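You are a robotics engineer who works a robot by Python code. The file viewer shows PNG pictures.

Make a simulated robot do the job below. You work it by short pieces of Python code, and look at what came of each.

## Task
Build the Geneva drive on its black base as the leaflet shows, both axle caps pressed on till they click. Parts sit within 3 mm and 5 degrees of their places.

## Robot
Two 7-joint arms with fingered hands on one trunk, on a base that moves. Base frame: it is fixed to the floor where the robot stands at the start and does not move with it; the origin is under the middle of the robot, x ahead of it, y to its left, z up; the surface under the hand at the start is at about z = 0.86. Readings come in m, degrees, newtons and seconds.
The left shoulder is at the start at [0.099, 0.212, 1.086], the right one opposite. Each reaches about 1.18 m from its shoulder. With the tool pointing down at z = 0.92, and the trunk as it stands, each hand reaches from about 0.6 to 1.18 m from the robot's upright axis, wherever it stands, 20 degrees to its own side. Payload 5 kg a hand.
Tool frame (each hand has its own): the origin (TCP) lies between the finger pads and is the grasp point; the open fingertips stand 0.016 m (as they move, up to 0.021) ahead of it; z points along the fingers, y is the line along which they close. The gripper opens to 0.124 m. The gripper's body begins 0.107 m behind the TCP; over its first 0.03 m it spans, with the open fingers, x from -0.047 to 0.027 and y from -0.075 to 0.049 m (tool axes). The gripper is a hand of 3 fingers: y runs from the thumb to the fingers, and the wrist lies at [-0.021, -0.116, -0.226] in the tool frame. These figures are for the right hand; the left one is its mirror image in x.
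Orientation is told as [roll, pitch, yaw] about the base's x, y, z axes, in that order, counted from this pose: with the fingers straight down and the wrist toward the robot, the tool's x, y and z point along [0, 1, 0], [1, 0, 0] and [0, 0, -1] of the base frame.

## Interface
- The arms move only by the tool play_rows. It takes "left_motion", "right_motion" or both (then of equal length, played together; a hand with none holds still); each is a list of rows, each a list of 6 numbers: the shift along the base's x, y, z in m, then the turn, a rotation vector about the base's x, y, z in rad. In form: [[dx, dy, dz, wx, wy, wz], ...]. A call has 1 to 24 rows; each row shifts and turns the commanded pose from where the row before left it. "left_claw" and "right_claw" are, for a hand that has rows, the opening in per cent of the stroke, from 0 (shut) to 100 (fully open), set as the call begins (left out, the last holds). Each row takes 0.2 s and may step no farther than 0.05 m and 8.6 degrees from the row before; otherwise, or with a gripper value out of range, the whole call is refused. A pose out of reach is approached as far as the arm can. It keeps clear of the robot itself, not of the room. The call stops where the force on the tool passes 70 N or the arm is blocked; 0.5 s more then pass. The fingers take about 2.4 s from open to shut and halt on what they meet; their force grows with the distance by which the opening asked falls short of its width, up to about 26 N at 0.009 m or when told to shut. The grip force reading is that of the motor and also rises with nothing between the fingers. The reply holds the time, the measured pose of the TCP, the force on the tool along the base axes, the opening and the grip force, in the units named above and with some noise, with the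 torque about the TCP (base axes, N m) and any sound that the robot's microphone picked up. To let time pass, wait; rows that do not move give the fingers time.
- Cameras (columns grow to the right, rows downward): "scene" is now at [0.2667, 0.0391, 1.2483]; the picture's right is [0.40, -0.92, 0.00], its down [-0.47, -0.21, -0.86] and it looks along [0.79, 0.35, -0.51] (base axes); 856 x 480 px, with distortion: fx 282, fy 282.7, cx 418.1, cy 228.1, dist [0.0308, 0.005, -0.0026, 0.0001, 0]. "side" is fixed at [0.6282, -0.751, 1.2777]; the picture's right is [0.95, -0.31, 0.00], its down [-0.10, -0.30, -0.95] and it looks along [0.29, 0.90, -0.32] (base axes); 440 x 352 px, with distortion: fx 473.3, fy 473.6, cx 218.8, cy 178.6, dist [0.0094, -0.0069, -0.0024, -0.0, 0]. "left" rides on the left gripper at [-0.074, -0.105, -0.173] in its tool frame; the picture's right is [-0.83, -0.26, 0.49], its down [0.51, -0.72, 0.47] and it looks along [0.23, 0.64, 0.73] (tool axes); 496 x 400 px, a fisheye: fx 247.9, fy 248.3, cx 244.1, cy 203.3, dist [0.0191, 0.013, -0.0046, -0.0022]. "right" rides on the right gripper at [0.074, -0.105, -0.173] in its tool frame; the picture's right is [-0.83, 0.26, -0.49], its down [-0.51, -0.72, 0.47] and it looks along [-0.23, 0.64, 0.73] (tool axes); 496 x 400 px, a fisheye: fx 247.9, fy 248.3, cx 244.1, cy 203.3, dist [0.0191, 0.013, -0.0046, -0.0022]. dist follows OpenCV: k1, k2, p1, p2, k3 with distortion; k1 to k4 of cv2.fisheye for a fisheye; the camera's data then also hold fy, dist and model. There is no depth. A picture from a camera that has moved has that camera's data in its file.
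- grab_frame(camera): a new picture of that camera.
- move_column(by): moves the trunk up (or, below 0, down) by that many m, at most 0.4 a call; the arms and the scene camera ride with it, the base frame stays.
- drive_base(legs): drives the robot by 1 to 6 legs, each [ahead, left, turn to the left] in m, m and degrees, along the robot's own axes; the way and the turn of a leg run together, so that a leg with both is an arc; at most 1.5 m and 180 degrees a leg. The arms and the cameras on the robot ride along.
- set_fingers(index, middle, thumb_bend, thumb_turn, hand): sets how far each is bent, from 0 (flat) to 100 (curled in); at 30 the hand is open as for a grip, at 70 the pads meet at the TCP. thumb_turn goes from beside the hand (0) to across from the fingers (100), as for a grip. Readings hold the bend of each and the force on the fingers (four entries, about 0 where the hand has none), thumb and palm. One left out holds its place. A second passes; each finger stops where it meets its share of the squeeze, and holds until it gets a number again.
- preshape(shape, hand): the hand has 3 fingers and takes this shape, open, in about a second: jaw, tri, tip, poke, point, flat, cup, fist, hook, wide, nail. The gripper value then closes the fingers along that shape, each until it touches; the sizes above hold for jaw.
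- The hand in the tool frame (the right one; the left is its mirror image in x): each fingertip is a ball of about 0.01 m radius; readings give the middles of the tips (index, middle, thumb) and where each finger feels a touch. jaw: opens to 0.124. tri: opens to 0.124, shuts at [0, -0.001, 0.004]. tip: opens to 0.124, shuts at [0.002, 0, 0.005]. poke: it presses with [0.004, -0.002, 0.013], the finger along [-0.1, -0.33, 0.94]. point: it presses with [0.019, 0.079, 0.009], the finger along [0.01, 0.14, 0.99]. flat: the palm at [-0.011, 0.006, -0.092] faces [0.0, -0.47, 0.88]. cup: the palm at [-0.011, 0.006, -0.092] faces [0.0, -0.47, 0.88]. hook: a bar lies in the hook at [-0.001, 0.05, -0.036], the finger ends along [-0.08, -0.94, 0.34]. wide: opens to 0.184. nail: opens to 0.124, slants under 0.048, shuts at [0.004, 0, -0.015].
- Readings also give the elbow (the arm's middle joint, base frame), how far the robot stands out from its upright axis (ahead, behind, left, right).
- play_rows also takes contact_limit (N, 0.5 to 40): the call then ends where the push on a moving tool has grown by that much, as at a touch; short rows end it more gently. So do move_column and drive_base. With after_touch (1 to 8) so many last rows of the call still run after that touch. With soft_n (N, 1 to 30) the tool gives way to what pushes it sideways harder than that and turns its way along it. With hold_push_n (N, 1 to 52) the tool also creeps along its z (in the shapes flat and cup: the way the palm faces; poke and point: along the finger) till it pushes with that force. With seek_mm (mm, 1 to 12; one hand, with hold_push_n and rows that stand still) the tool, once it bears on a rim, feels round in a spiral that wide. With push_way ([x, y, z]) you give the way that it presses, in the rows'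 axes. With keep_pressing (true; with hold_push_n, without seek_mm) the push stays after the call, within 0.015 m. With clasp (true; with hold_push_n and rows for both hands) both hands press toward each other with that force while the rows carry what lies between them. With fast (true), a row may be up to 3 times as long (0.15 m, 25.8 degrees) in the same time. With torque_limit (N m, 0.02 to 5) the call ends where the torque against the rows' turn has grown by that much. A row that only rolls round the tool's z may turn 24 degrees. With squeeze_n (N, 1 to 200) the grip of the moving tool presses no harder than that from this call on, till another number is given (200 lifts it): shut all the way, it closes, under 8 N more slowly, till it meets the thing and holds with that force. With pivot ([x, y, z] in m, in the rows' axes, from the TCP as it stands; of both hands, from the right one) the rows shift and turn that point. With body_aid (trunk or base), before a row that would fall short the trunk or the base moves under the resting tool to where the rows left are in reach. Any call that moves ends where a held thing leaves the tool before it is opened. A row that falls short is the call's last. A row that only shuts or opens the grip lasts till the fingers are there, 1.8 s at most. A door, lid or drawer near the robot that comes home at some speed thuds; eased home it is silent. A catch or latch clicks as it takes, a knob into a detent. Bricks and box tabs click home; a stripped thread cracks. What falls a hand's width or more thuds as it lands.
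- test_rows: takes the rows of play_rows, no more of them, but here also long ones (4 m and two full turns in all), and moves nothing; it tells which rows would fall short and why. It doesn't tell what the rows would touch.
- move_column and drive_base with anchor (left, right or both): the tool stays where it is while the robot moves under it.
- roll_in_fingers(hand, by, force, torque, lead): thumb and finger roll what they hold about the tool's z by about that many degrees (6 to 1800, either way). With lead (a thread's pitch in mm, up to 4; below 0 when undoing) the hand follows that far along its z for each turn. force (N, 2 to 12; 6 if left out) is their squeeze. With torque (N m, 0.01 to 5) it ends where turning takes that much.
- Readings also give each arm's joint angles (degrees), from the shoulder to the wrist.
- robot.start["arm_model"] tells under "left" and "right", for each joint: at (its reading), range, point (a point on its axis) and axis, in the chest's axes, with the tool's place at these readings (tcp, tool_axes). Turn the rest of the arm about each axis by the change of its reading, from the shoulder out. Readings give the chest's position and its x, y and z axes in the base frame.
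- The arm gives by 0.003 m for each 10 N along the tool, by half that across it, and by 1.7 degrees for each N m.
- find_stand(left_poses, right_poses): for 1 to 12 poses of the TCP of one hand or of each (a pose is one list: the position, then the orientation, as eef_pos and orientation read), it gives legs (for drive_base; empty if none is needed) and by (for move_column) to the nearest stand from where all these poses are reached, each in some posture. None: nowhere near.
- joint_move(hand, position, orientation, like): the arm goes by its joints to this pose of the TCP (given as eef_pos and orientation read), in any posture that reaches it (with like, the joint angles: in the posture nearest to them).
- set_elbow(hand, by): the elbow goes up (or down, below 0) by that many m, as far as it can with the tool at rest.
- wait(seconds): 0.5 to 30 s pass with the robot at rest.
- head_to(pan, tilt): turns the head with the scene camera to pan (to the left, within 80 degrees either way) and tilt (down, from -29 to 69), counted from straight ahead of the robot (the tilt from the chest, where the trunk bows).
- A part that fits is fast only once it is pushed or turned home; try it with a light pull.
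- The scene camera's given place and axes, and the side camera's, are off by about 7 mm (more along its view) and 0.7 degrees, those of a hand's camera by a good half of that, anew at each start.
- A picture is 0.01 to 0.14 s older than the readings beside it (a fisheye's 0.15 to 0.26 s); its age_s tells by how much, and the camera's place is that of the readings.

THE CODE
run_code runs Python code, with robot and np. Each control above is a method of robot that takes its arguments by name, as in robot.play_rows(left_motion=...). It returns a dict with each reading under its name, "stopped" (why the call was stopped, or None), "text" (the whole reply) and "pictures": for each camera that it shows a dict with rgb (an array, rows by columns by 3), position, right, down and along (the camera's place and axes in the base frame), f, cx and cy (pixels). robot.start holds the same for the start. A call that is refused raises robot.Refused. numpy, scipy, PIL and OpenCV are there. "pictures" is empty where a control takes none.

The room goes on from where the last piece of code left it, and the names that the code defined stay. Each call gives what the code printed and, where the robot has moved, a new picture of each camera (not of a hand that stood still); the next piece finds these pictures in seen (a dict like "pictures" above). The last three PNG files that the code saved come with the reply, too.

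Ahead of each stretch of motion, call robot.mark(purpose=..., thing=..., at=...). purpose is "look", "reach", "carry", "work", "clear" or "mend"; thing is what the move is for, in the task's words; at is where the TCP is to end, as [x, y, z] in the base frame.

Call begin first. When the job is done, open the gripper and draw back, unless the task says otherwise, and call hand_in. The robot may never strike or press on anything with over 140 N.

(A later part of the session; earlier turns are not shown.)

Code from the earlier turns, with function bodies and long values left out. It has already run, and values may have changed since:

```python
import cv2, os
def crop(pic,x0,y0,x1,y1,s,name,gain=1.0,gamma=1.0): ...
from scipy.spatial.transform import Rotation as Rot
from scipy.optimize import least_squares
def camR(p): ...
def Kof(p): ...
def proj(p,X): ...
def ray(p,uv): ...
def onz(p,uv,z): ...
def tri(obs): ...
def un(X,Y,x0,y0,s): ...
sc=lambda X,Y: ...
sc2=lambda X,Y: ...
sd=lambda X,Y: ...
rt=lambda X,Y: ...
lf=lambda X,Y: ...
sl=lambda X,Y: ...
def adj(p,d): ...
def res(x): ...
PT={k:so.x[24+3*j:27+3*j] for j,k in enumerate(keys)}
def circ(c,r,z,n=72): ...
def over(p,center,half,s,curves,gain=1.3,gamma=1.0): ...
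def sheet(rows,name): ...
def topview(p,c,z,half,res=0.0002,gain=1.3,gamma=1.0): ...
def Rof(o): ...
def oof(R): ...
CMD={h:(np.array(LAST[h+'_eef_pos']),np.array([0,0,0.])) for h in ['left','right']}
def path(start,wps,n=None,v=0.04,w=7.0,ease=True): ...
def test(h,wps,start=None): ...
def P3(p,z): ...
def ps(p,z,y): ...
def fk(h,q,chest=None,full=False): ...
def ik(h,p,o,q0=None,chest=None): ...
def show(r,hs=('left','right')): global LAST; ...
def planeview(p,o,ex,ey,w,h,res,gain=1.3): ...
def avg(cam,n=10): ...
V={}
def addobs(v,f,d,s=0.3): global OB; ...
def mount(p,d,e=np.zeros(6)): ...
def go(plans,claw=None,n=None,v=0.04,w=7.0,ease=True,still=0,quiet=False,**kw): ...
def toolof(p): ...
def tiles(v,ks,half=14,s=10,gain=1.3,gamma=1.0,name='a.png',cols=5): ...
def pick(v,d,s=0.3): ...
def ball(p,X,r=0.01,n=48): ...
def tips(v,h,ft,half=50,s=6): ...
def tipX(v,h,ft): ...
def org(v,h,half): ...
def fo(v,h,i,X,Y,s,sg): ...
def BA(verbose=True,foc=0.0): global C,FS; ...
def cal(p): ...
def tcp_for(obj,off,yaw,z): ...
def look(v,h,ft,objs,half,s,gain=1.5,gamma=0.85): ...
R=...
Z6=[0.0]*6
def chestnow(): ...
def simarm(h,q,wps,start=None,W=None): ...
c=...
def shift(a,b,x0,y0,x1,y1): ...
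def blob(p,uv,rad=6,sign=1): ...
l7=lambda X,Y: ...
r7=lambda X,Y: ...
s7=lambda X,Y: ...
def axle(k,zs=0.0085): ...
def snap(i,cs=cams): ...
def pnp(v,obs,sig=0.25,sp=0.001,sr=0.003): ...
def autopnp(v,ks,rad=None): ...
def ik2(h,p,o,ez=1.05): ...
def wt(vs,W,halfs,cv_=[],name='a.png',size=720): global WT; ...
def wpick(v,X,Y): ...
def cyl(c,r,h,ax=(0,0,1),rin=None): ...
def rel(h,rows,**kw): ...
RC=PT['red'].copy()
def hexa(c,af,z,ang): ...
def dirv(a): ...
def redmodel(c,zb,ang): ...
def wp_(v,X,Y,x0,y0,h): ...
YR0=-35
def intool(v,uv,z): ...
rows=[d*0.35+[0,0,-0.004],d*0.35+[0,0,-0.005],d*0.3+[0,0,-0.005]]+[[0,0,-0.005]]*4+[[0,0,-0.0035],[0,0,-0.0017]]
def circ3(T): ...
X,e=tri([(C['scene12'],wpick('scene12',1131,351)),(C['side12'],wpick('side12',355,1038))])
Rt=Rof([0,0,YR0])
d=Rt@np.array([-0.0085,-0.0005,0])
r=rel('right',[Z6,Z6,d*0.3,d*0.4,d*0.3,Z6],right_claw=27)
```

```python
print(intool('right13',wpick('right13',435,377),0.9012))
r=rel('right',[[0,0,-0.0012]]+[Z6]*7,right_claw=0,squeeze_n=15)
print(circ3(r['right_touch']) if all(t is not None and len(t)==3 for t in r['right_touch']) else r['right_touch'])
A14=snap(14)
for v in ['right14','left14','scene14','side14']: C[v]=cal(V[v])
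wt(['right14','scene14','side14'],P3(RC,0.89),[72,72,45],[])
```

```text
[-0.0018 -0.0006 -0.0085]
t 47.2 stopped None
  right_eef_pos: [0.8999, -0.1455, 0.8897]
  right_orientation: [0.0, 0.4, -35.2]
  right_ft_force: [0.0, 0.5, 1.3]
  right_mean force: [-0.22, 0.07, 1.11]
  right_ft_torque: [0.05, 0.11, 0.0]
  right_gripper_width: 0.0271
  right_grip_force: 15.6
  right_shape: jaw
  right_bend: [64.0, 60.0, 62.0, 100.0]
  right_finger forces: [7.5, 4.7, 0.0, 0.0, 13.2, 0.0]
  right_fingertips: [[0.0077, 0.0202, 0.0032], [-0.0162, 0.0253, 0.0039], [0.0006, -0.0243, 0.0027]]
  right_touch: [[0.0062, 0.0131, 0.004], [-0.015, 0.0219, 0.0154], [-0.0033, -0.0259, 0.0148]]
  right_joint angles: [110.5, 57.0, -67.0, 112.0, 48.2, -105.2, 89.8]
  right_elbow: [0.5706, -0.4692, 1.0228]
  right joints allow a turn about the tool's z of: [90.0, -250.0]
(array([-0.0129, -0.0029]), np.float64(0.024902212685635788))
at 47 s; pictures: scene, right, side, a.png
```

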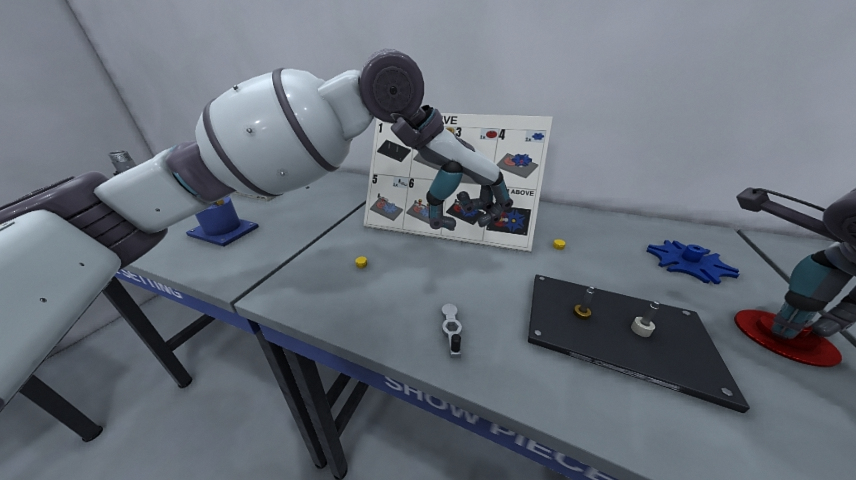

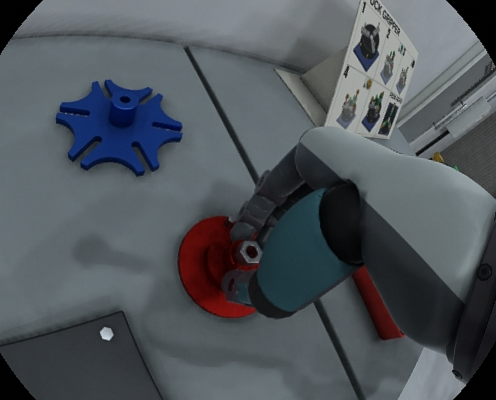

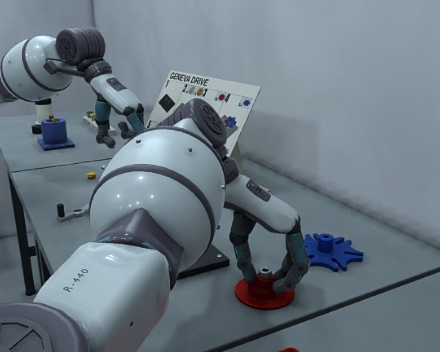

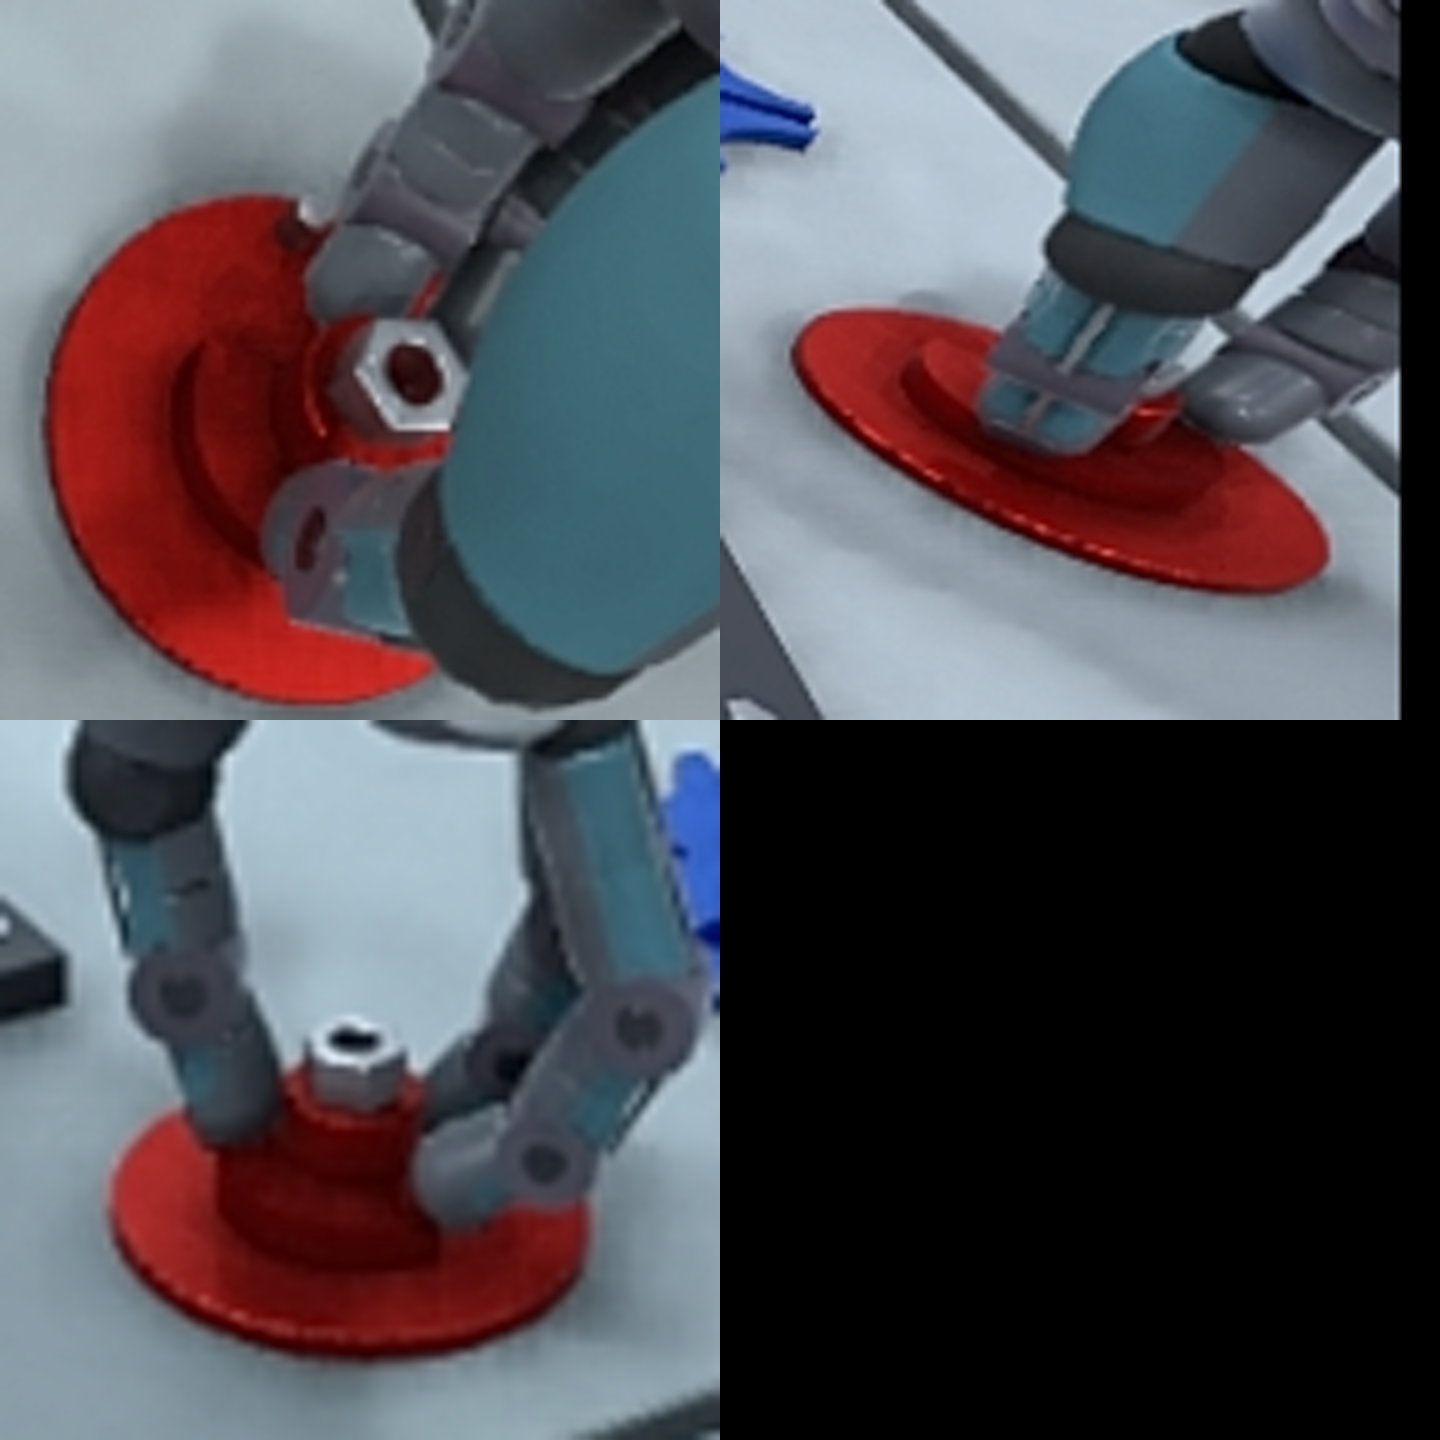

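```python
r=rel('right',[Z6,[0,0,0.001],[0,0,0.001],Z6],right_claw=26)
z=r['right_eef_pos'][2]
if z<0.8908 or z>0.8928: print('z off',z)
else:
    r=rel('right',[Z6]*7,right_claw=0,squeeze_n=15)
    try: print(circ3(r['right_touch']))
    except Exception as ex: print(ex)
A15=snap(15)
for v in ['right15','left15','scene15','side15']: C[v]=cal(V[v])
wt(['right15','side15'],P3(RC,0.89),[72,45],[])
```

```text
t 48.9 stopped None
  right_eef_pos: [0.8987, -0.1449, 0.8932]
  right_orientation: [-0.1, 0.2, -35.3]
  right_ft_force: [0.9, -0.5, -0.9]
  right_ft_torque: [0.01, 0.0, -0.02]
  right_gripper_width: 0.0338
  right_grip_force: 0.1
  right_shape: jaw
  right_bend: [60.0, 60.0, 59.0, 100.0]
  right_finger forces: [0.1, 0.0, 0.0, 0.0, 0.0, 0.0]
  right_fingertips: [[0.0076, 0.0252, 0.005], [-0.016, 0.0256, 0.005], [0.0005, -0.0266, 0.0036]]
  right_joint angles: [110.6, 57.0, -66.9, 112.2, 48.1, -105.4, 89.8]
  right_elbow: [0.5712, -0.4687, 1.0255]
  right joints allow a turn about the tool's z of: [90.0, -250.0]
z off 0.8932
at 49 s; pictures: scene, right, side, a.png
```

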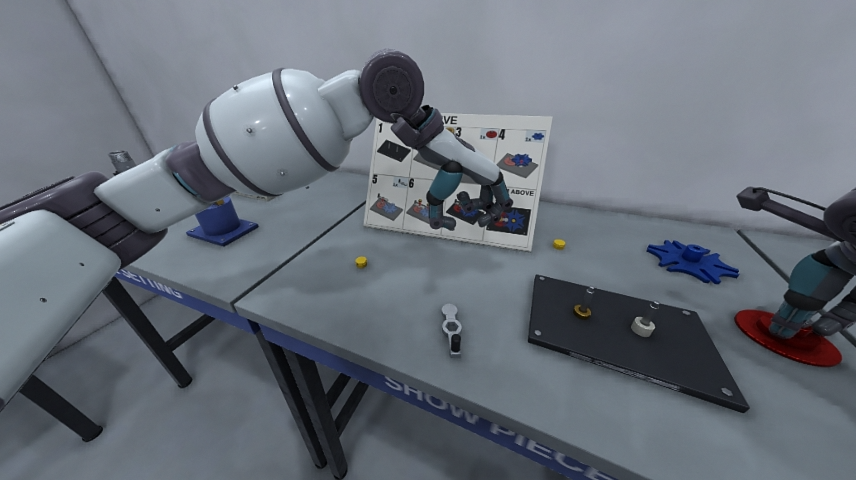

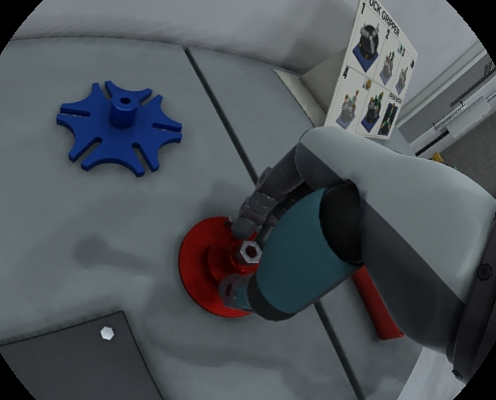

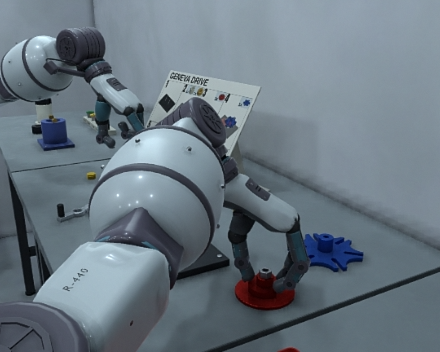

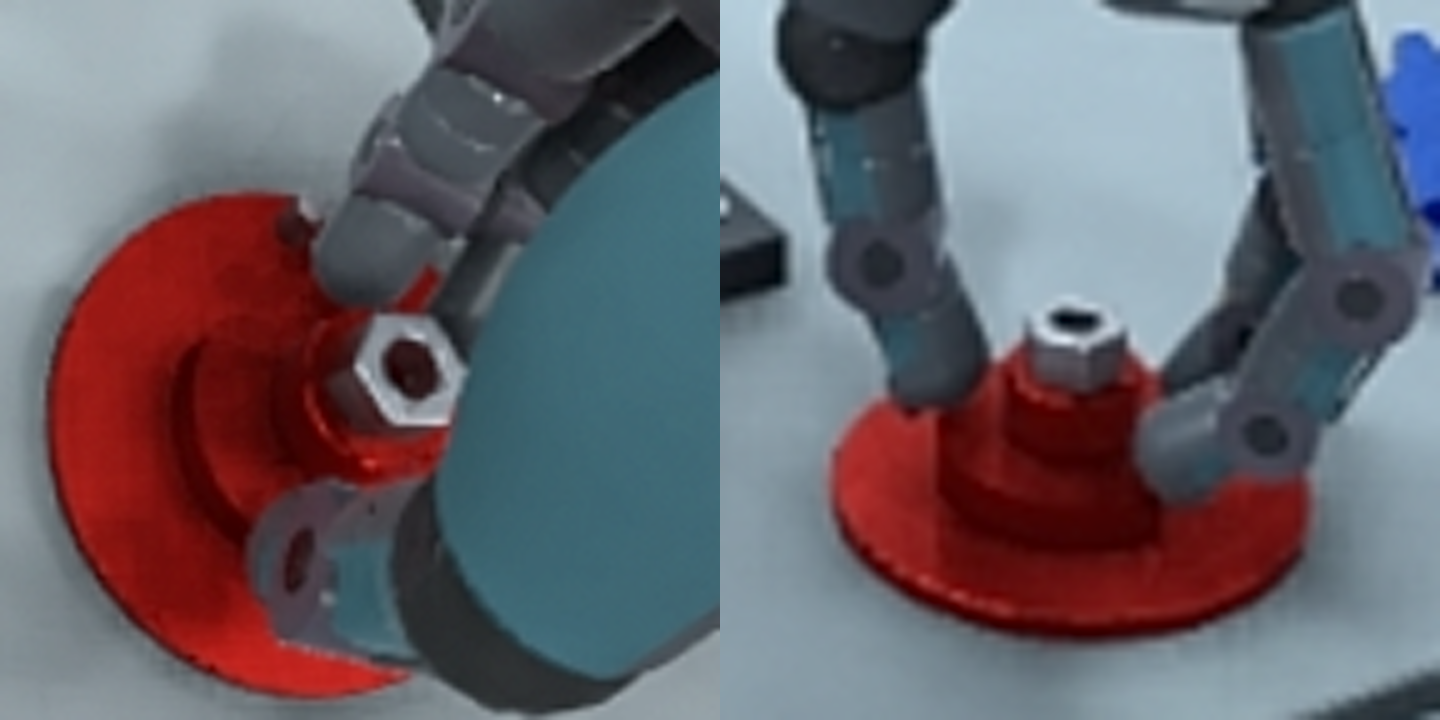

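```python
def campose_rel(va,vb,regs):
    """camera shift between two views of one hand, from patches with known depth"""
    pa=C[va]; obs=[];Xs=[]
    for X,h in regs:
        uv=proj(pa,X)[0]; x,y=int(uv[0]),int(uv[1])
        g=lambda p:cv2.cvtColor(p['f32'],cv2.COLOR_RGB2GRAY)
        a=g(V[va])[y-h:y+h,x-h:x+h].copy(); w=np.array([[1,0,x-h],[0,1,y-h]],np.float32); w[:,2]+=proj(cal(V[vb]),X)[0]-uv
        cv2.findTransformECC(a,g(V[vb]),w,cv2.MOTION_TRANSLATION,(3,100,1e-6)); obs.append(uv+w[:,2]-[x-h,y-h]); Xs.append(X)
    s=least_squares(lambda e:np.r_[(proj(mount(pa,np.zeros(6),e),np.array(Xs))-obs).ravel()/0.1,e[3:]/0.001],np.zeros(6),x_scale=0.001); return np.round(s.x*1000,2)
regs=[(PT['star'],14),(PT['sFR'],12),(P3(PT['star'],0.866)+0.065*dirv(85),12),(P3(PT['star'],0.866)+0.065*dirv(-95),12),(P3(PT['star'],0.866)+0.065*dirv(205),12)]
for v in ['right13','right14','right15']: print(v,campose_rel('right12',v,regs),toolof(V[v])[0])
print(toolof(V['right12'])[0])
```

```text
right13 [-4.22 -6.16 -0.54  0.3  -0.6  -0.11] [ 0.9002 -0.1454  0.8927]
right14 [-5.52 -7.51 -2.31  0.59  0.02  0.12] [ 0.8997 -0.1457  0.8903]
right15 [-5.92 -7.1  -0.71  0.67 -0.74 -0.01] [ 0.9001 -0.1454  0.8919]
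[ 0.9057 -0.1387  0.8935]
at 49 s; pictures: none, as the robot has not moved
```

```python
robot.mark(purpose='reach',thing='red driver wheel',at=[0.8995,-0.1452,0.8922])
r=rel('right',[Z6]*7,right_claw=0,squeeze_n=15)
try: print(circ3(r['right_touch']))
except Exception as ex: print(ex)
A16=snap(16)
for v in ['right16','left16','scene16','side16']: C[v]=cal(V[v])
wt(['right16','side16'],P3(RC,0.89),[72,45],[])
```

```text
t 51.0 stopped None
  right_eef_pos: [0.8987, -0.145, 0.8933]
  right_orientation: [0.0, 0.3, -35.3]
  right_ft_force: [-0.9, 0.0, -0.1]
  right_mean force: [-0.21, 0.12, 0.1]
  right_ft_torque: [0.03, 0.12, 0.03]
  right_gripper_width: 0.0264
  right_grip_force: 10.9
  right_shape: jaw
  right_bend: [65.0, 61.0, 61.0, 100.0]
  right_finger forces: [4.8, 3.6, 0.0, 0.0, 8.7, 0.0]
  right_fingertips: [[0.0086, 0.017, 0.0043], [-0.0149, 0.0243, 0.0045], [-0.0001, -0.0251, 0.003]]
  right_touch: [[0.0062, 0.0114, 0.0039], [-0.0166, 0.0201, 0.0149], [-0.0029, -0.0263, 0.0135]]
  right_joint angles: [110.6, 57.0, -66.8, 112.1, 48.3, -105.4, 89.8]
  right_elbow: [0.5712, -0.4687, 1.0255]
  right joints allow a turn about the tool's z of: [90.0, -250.0]
(array([-0.0127, -0.004 ]), np.float64(0.024388647894330165))
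at 51 s; pictures: scene, right, side, a.png
```

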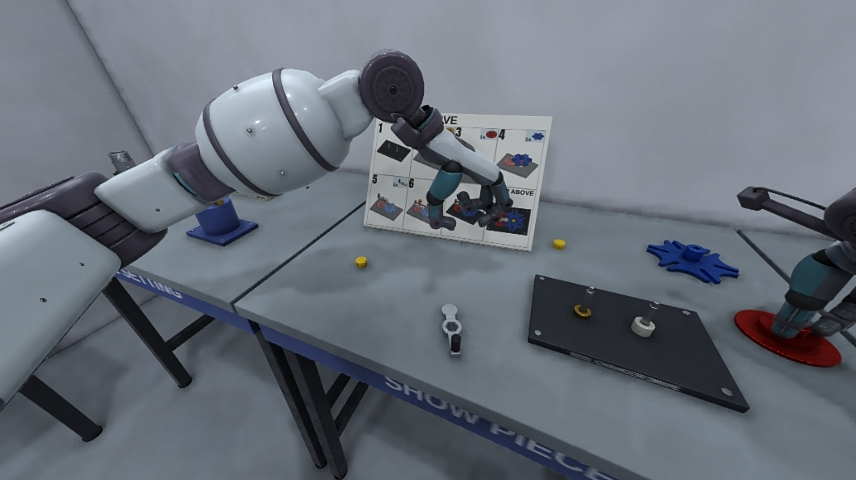

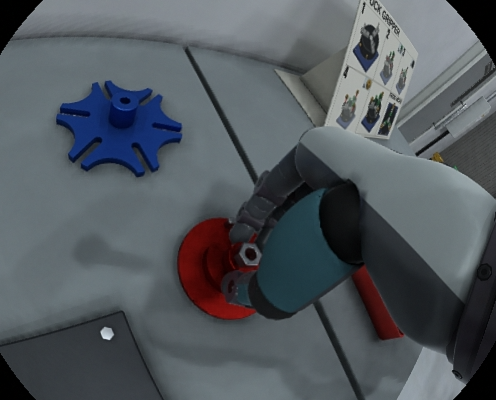

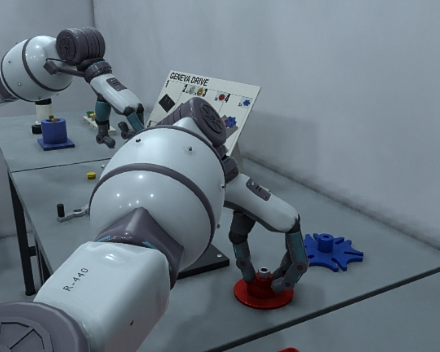

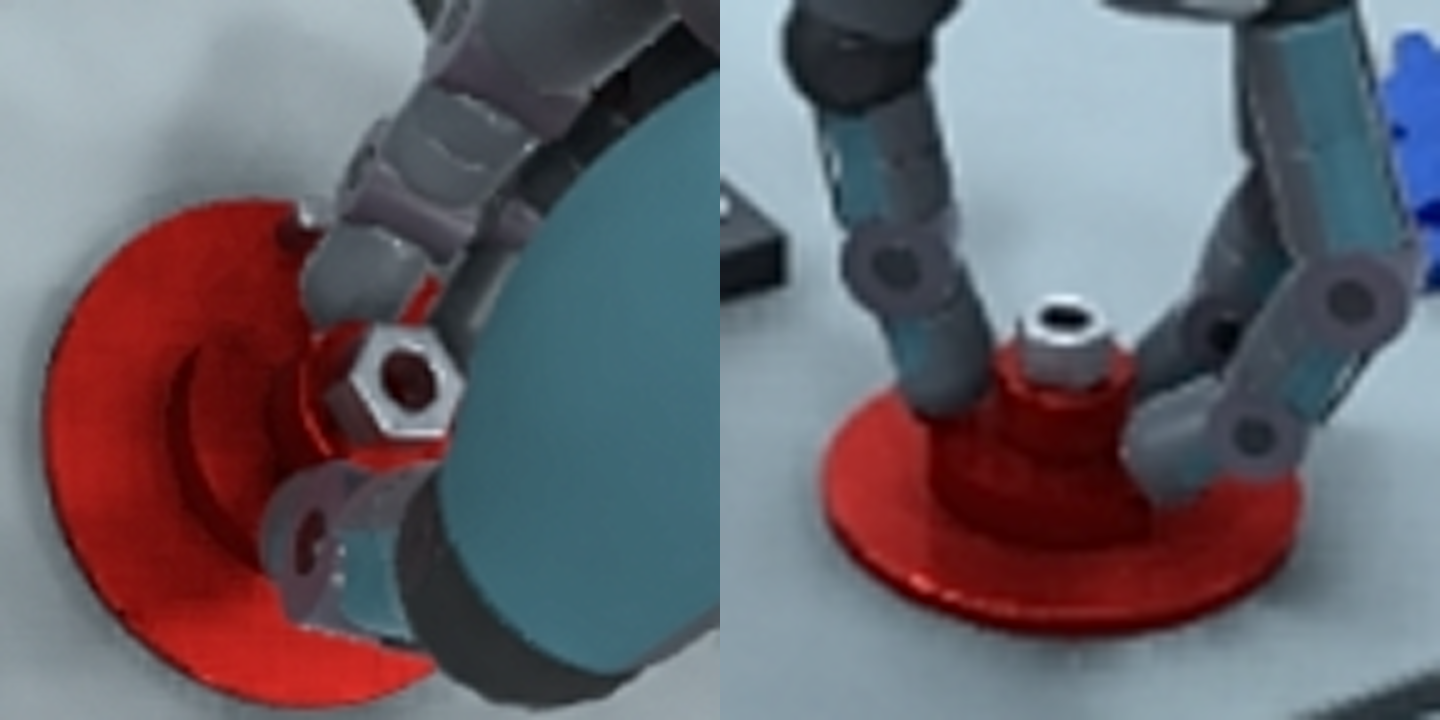

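```python
robot.mark(purpose='carry',thing='red driver wheel',at=[0.7655,0.1046,0.913])
r=rel('right',[Z6,Z6,[0,0,0.003],[0,0,0.006],[0,0,0.008],[0,0,0.006],[0,0,0.002],Z6])
A17=snap(17)
for v in ['right17','left17','scene17','side17']: C[v]=cal(V[v])
def redness(p):
    f=p['f32']; return (f[...,0]-0.5*(f[...,1]+f[...,2]))/(f.sum(2)/3+25)
def blueness(p):
    f=p['f32']; return (f[...,2]-0.5*(f[...,1]+f[...,0]))/(f.sum(2)/3+25)
from scipy.ndimage import map_coordinates
def frame(x):
    R=Rot.from_rotvec([x[3],x[4],0]).as_matrix(); return np.array(x[:3]),R
def discsil(p,x,rad,th,n=120):
    """outline points of a short cylinder (bottom centre x[:3], tilt x[3:5]) with outward normals in the picture"""
    c,R=frame(x); t=np.linspace(0,2*np.pi,n,endpoint=False); u=np.c_[np.cos(t),np.sin(t),0*t]@R.T; up=R[:,2]
    near=(u@(p['position']-c))>rad*0.0
    X=c+rad*u+np.where(near,0,th)[:,None]*up
    tg=np.cross(up,u); a=proj(p,X); d=proj(p,X+tg*1e-4)-a; nn=np.c_[d[:,1],-d[:,0]]; nn/=np.linalg.norm(nn,axis=1)[:,None]
    o=proj(p,X+u*1e-4)-a; nn*=np.sign((nn*o).sum(1))[:,None]; return a,nn
def edges(img,a,nn,rng,lo,hi):
    s=np.arange(-rng,rng+.01,0.1); P=a[:,None,:]+s[None,:,None]*nn[:,None,:]
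    v=map_coordinates(img,[P[...,1],P[...,0]],order=1,mode='nearest'); out=[]
    for i in range(len(a)):
        vi=v[i]; 
        if vi[:5].mean()<hi or vi[-5:].mean()>lo: continue
        m=(vi[:5].mean()+vi[-5:].mean())/2; k=np.where((vi[:-1]>=m)&(vi[1:]<m))[0]
        if len(k)==1: out.append((i,s[k[0]]+0.1*(vi[k[0]]-m)/(vi[k[0]]-vi[k[0]+1])))
    return out
def redlin(p):
    f=p['f32']; return f[...,0]-0.5*(f[...,1]+f[...,2])
def fitdisc(vs,x0,rad=0.0475,th=0.005,fitr=False,rngs=(6,3,2.5),extra=None):
    x=np.array(x0,float)
    for rng in rngs:
        D=[]
        for v in vs:
            a,nn=discsil(C[v],x,rad,th); e=edges(cv2.cvtColor(V[v]['f32'],cv2.COLOR_RGB2GRAY)*0+redness(V[v]),a,nn,rng,0.1,0.4)
            if e: i=[k for k,_ in e]; D.append((v,i,a[i]+np.array([s for _,s in e])[:,None]*nn[i]))
        def f(y):
            rr=[]
            for v,i,q in D:
                a,nn=discsil(C[v],y[:5],y[5] if fitr else rad,th); rr.append(((a[i]-q)*nn[i]).sum(1))
            if extra: rr.append(extra(y[:5]))
            return np.concatenate(rr)
        s=least_squares(f,np.r_[x,rad] if fitr else x,x_scale=[.001]*3+[.02]*2+([.001] if fitr else []),loss='soft_l1',f_scale=0.2); x=s.x[:5]
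        if fitr: rad=s.x[5]
    print([(v,len(i)) for v,i,q in D],'rms',np.round(np.median(np.abs(s.fun)),2),'c',x[:3],'tilt deg',np.degrees(x[3:5]),'r',round(rad,4)); return x,rad
x,RR=fitdisc(['right11','side11','scene11','right9'],[*PT['red'][:2],0.8605,0,0],fitr=True)
x,_=fitdisc(['right16','side16','scene16'],[0.899,-0.145,0.8605,0,0],RR)
x,_=fitdisc(['right17','side17','scene17'],[0.899,-0.145,0.885,0,0],RR)
c,R=frame(x)
wt(['right17','side17','scene17'],c+[0,0,0.02],[72,45,72],cyl(c+R[:,2]*0.005,RR,0.005,R[:,2])+cyl(c+R[:,2]*0.04,0.0055,0,R[:,2]))
```

```text
t 52.9 stopped stopped in row 8 (right hand): the held thing left the tool; the commanded pose is now the measured one
  right_eef_pos: [0.9009, -0.1461, 0.916]
  right_orientation: [0.0, 0.3, -35.3]
  right_ft_force: [-0.5, -0.4, 0.0]
  right_ft_torque: [0.0, 0.03, 0.0]
  right_gripper_width: 0.0123
  right_grip_force: 0.1
  right_shape: jaw
  right_bend: [68.0, 66.0, 65.0, 100.0]
  right_finger forces: [0.0, 0.0, 0.0, 0.0, 0.0, 0.0]
  right_fingertips: [[0.0083, 0.0132, 0.0051], [-0.0157, 0.0163, 0.0054], [0.0001, -0.0181, 0.0034]]
  right_joint angles: [112.7, 57.0, -66.7, 111.8, 49.6, -106.6, 88.9]
  right_elbow: [0.5752, -0.4699, 1.0347]
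  right joints allow a turn about the tool's z of: [100.0, -250.0]
  stopped in row 8 (right hand): the held thing left the tool; the commanded pose is now the measured one
Traceback (most recent call last):
  File "code43", line 47, in <module>
    x,RR=fitdisc(['right11','side11','scene11','right9'],[*PT['red'][:2],0.8605,0,0],fitr=True)
         ~~~~~~~^^^^^^^^^^^^^^^^^^^^^^^^^^^^^^^^^^^^^^^^^^^^^^^^^^^^^^^^^^^^^^^^^^^^^^^^^^^^^^^
  File "code43", line 36, in fitdisc
    a,nn=discsil(C[v],x,rad,th); e=edges(cv2.cvtColor(V[v]['f32'],cv2.COLOR_RGB2GRAY)*0+redness(V[v]),a,nn,rng,0.1,0.4)
                 ~^^^
KeyError: 'side11'
at 53 s; pictures: scene, right, side
```

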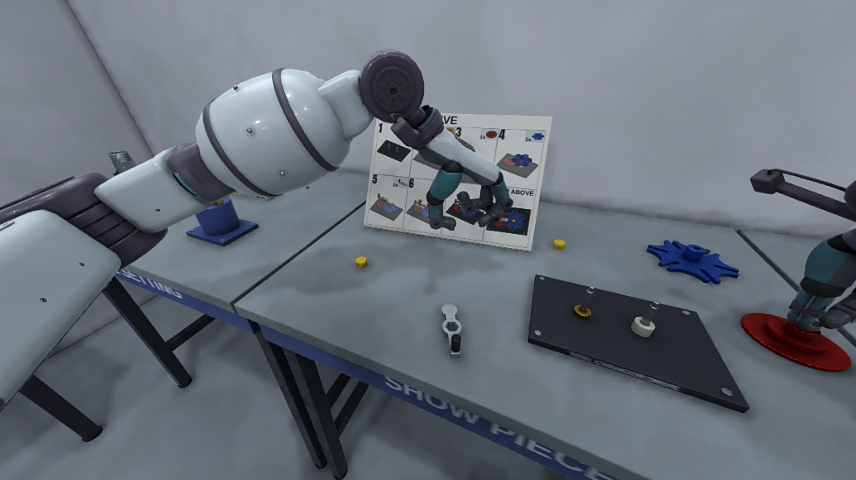

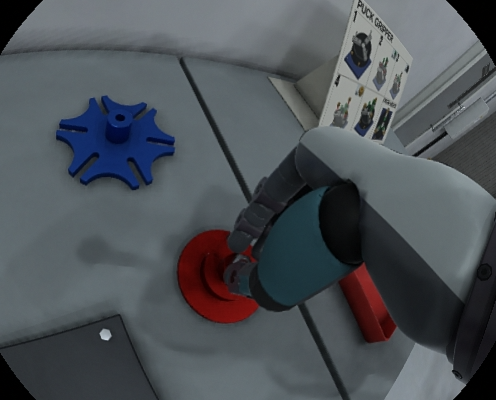

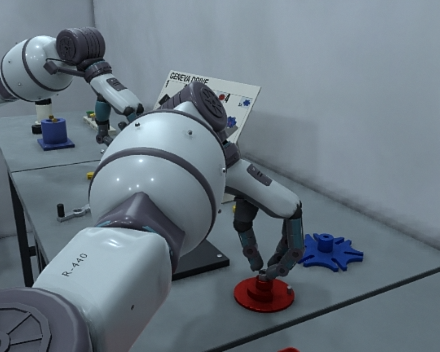

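```python
class CD(dict):
    def __missing__(s,v): s[v]=cal(V[v]); return s[v]
C=CD(C)
_BA=BA
def BA(*a,**k):
    global C
    _BA(*a,**k); C=CD(C)
x,RR=fitdisc(['right11','side11','scene11','right9'],[*PT['red'][:2],0.8605,0,0],fitr=True)
x16,_=fitdisc(['right16','side16','scene16'],[0.899,-0.145,0.8605,0,0],RR)
x,_=fitdisc(['right17','side17','scene17'],[0.897,-0.155,0.8605,0,0],RR,rngs=(8,4,2.5))
c,R=frame(x)
def redmodel(c,ang,R=np.eye(3)):
    L=lambda cu:(cu@R.T)+c; o=np.zeros(3); p=0.04*dirv(ang)
    return [L(k) for k in [circ(o,RR,0),circ(o,RR,0.005),circ(o,0.027,0.005),circ(o,0.027,0.015),circ(o,0.014,0.015),circ(o,0.014,0.031),hexa(o,0.018,0.031,ang),hexa(o,0.018,0.040,ang),circ(p,0.0035,0.005),circ(p,0.0035,0.0145)]]
c0=np.r_[PT['red'][:2],0.8605]
sheet([[over(C['right17'],c+[0,0,0.015],60,6,redmodel(c,-9),1.8,0.8),over(C['side17'],c+[0,0,0.015],36,10,redmodel(c,-9),1.8,0.8)],[over(C['right9'],c0+[0,0,0.02],30,12,redmodel(c0,-9),1.9,0.75),over(C['side11'],c0+[0,0,0.02],24,15,redmodel(c0,-9),1.9,0.75)]],'a.png')
sheet([[over(C['right17'],c+[0,0,0.015],60,6,[],1.8,0.8),over(C['side17'],c+[0,0,0.015],36,10,[],1.8,0.8)],[over(C['right13'],c0+[0,0,0.02],36,10,[],1.9,0.75),over(C['side11'],c0+[0,0,0.02],24,15,[],1.9,0.75)]],'b.png')
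```

```text
[('right11', 90), ('side11', 112), ('scene11', 110), ('right9', 111)] rms 0.12 c [ 0.9042 -0.1437  0.8599] tilt deg [0.0123 0.4673] r 0.0472
[('right16', 61), ('side16', 83), ('scene16', 106)] rms 0.16 c [ 0.8993 -0.1446  0.8604] tilt deg [0.1488 0.176 ] r 0.0472
[('right17', 77), ('side17', 105), ('scene17', 113)] rms 0.13 c [ 0.8971 -0.1521  0.8601] tilt deg [0.1187 0.4453] r 0.0472
at 53 s; pictures: a.png, b.png
```

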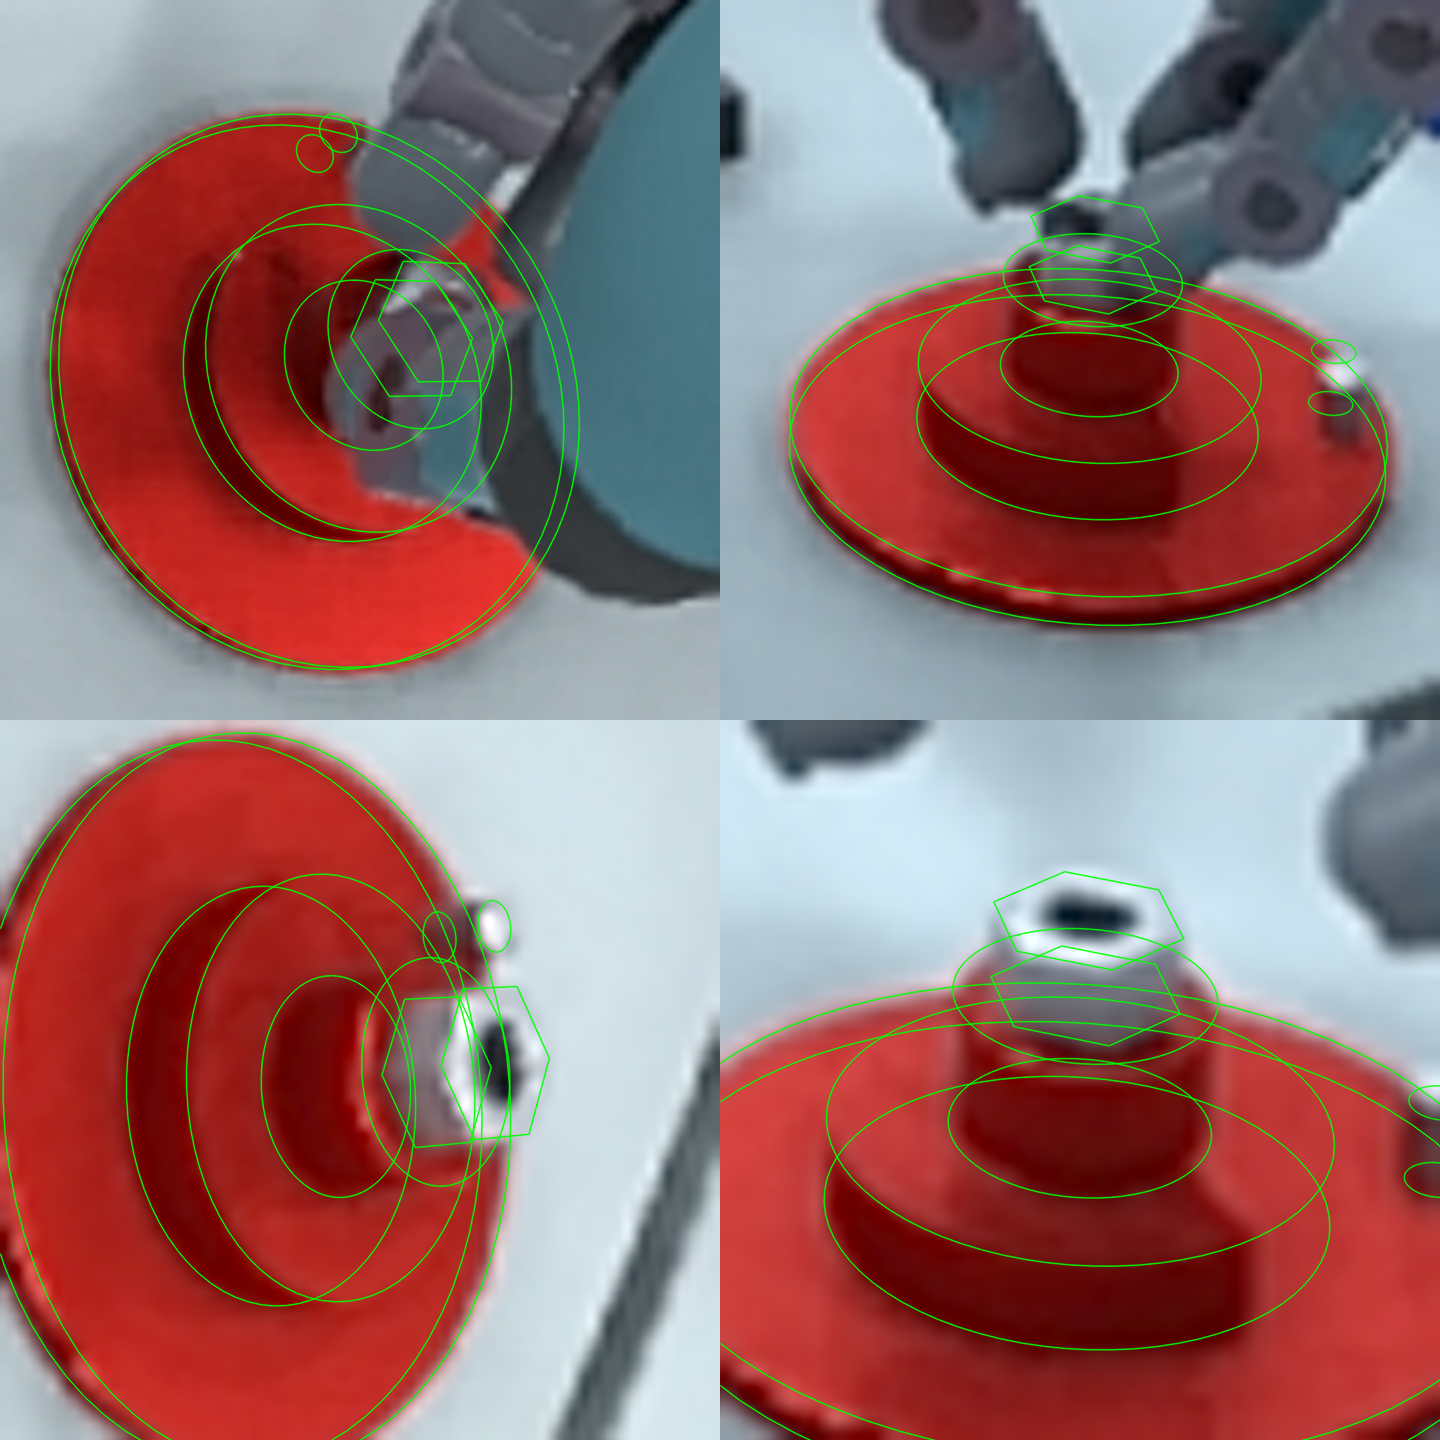

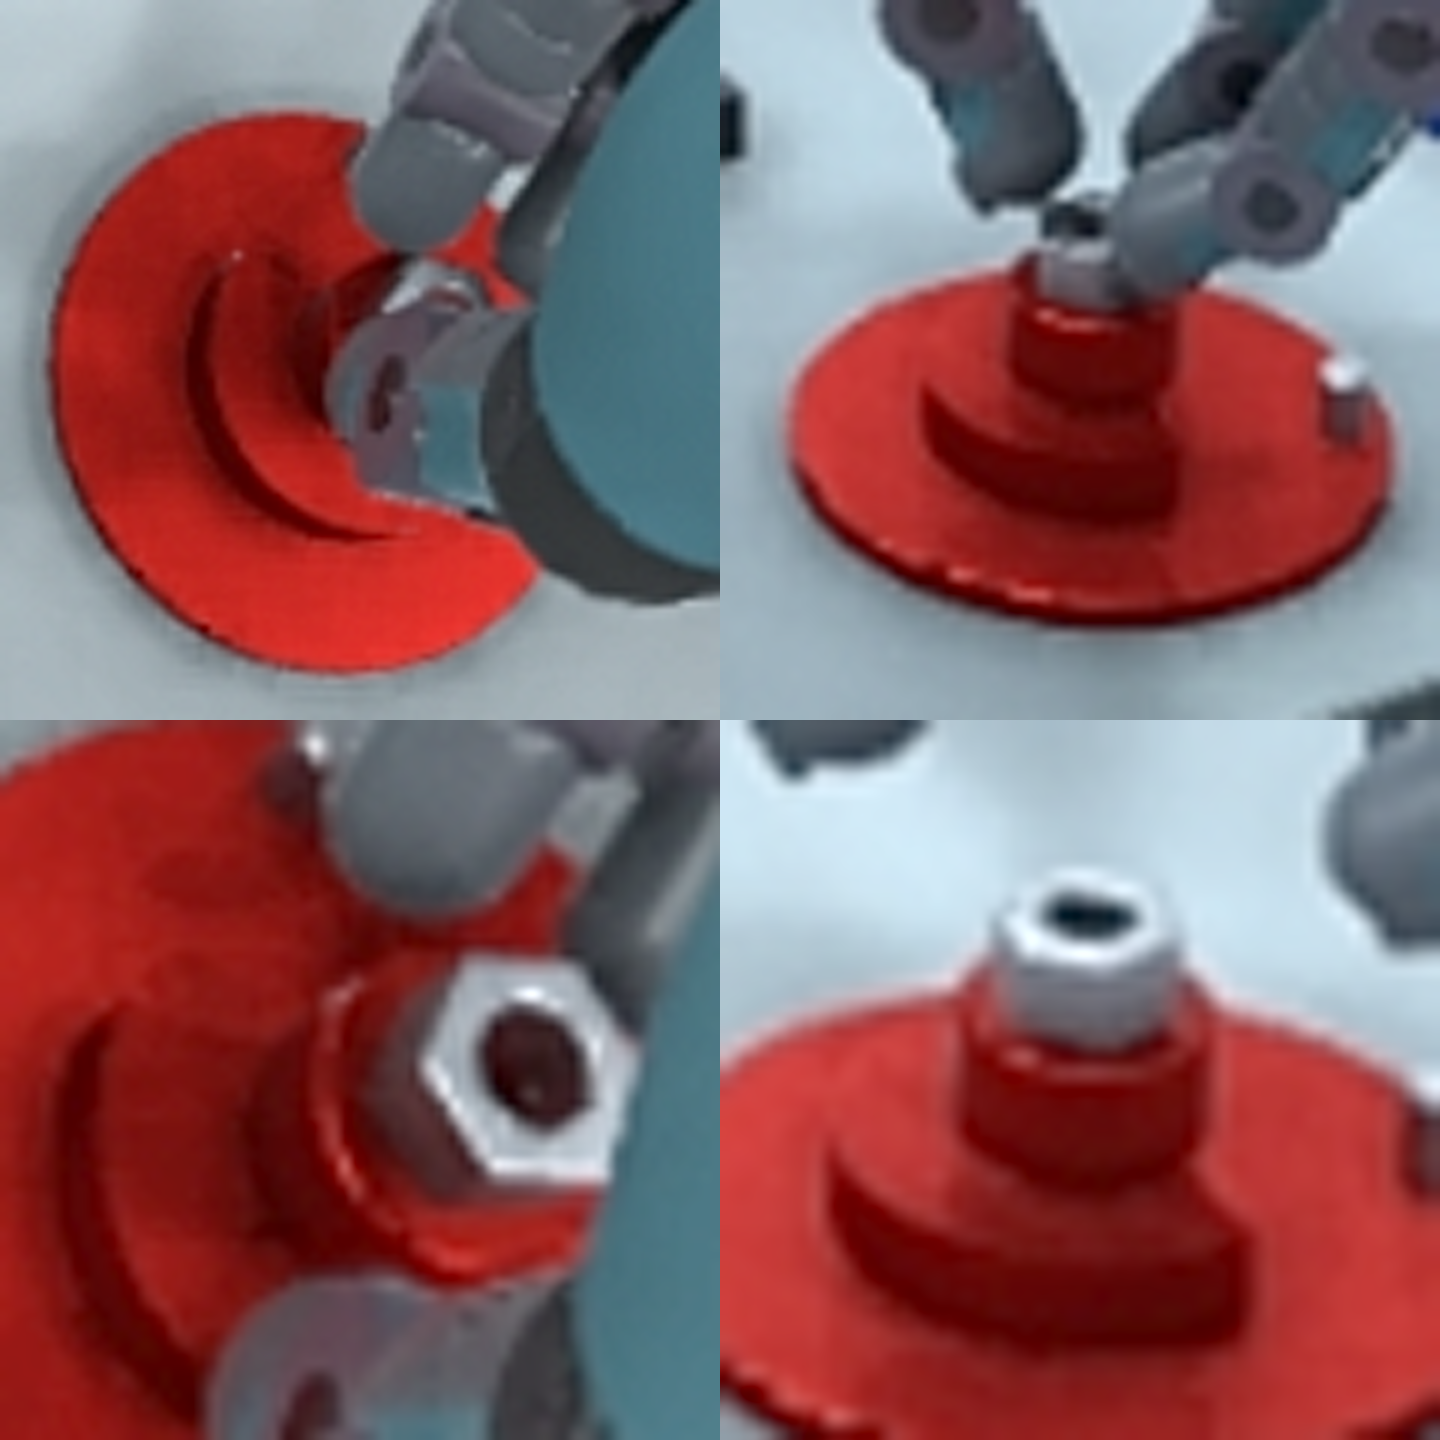

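```python
RC=np.r_[x[:2],0.8601]
uv=proj(C['side17'],c+[0,0,0.015])[0]; pn=onz(C['side17'],un(1345-720,372,int(round(uv[0]))-36,int(round(uv[1]))-36,10),0.8748)
PA=np.degrees(np.arctan2(*(pn-RC)[1::-1])); print(pn,np.hypot(*(pn-RC)[:2]),PA)
YR0=-50
CMD['right']=(np.array([0.9005,-0.146,0.916]),np.array([0,0,-35.]))
th=tcp_for(RC,(0.004,-0.001),YR0,0.906)
t=test('right',[(th+[0,0,0.035],[0,0,YR0]),(th-[0,0,0.036],[0,0,YR0]),(th+[0,0,0.07],[0,0,YR0]),(P3(PT['axL'],0.97),[0,0,YR0+101.2-PA]),(P3(PT['axL'],0.89),[0,0,YR0+101.2-PA])])
if 'short' not in t['text']:
    robot.mark(purpose='mend',thing='red driver wheel',at=(th-[0,0,0.035]).tolist())
    r=go({'right':[(CMD['right'][0]+[0,0,0.01],[0,0,-37]),(th+[0,0,0.03],[0,0,YR0])]},n=4,claw={'right':40},quiet=True)
    r=robot.preshape(shape='nail',hand='right'); show(r,())
    r=go({'right':[(th+[0,0,0.012],[0,0,YR0])]},n=7,claw={'right':35},still=3)
    A18=snap(18)
    print(toolof(A18['right'])[0],CMD['right'])
    x,_=fitdisc(['right18','side18','scene18'],[*RC,0,0],RR)
    wt(['right18','side18'],RC+[0,0,0.03],[72,45],redmodel(x[:3],PA))
```

```text
[ 0.9356 -0.1649  0.8748] 0.04049182033071661 -18.36825202730327
right every row is in reach
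right fingertips at the last pose, as now bent (base frame): [[0.761, 0.115, 0.883], [0.785, 0.109, 0.883], [0.76, 0.09, 0.885]]
t 54.5 stopped None
  right joints allow a turn about the tool's z of: [80.0, -260.0]
t 55.4 stopped None
t 57.6 stopped None
  right_eef_pos: [0.8937, -0.1566, 0.9142]
  right_orientation: [0.0, 0.4, -50.5]
  right_ft_force: [1.3, -0.1, -0.3]
  right_mean force: [0.39, 0.31, -0.09]
  right_ft_torque: [0.01, 0.0, -0.01]
  right_gripper_width: 0.0438
  right_grip_force: 0.1
  right_shape: nail
  right_bend: [66.0, 93.0, 47.0, 100.0]
  right_finger forces: [0.0, 0.1, 0.0, 0.0, 0.0, 0.0]
  right_fingertips: [[0.0031, 0.0322, -0.0151], [-0.0132, -0.0038, -0.0561], [0.0026, -0.0331, -0.0155]]
  right_joint angles: [126.7, 56.6, -84.3, 110.0, 57.4, -109.3, 107.0]
  right_elbow: [0.5834, -0.4631, 1.0958]
  right joints allow a turn about the tool's z of: [70.0, -260.0]
[ 0.8943 -0.1577  0.9176] (array([ 0.8947, -0.1555,  0.918 ]), array([  0.,   0., -50.]))
[('right18', 86), ('side18', 106), ('scene18', 112)] rms 0.14 c [ 0.8975 -0.1523  0.8601] tilt deg [-0.2944  0.1556] r 0.0472
at 58 s; pictures: scene, right, side, a.png
```

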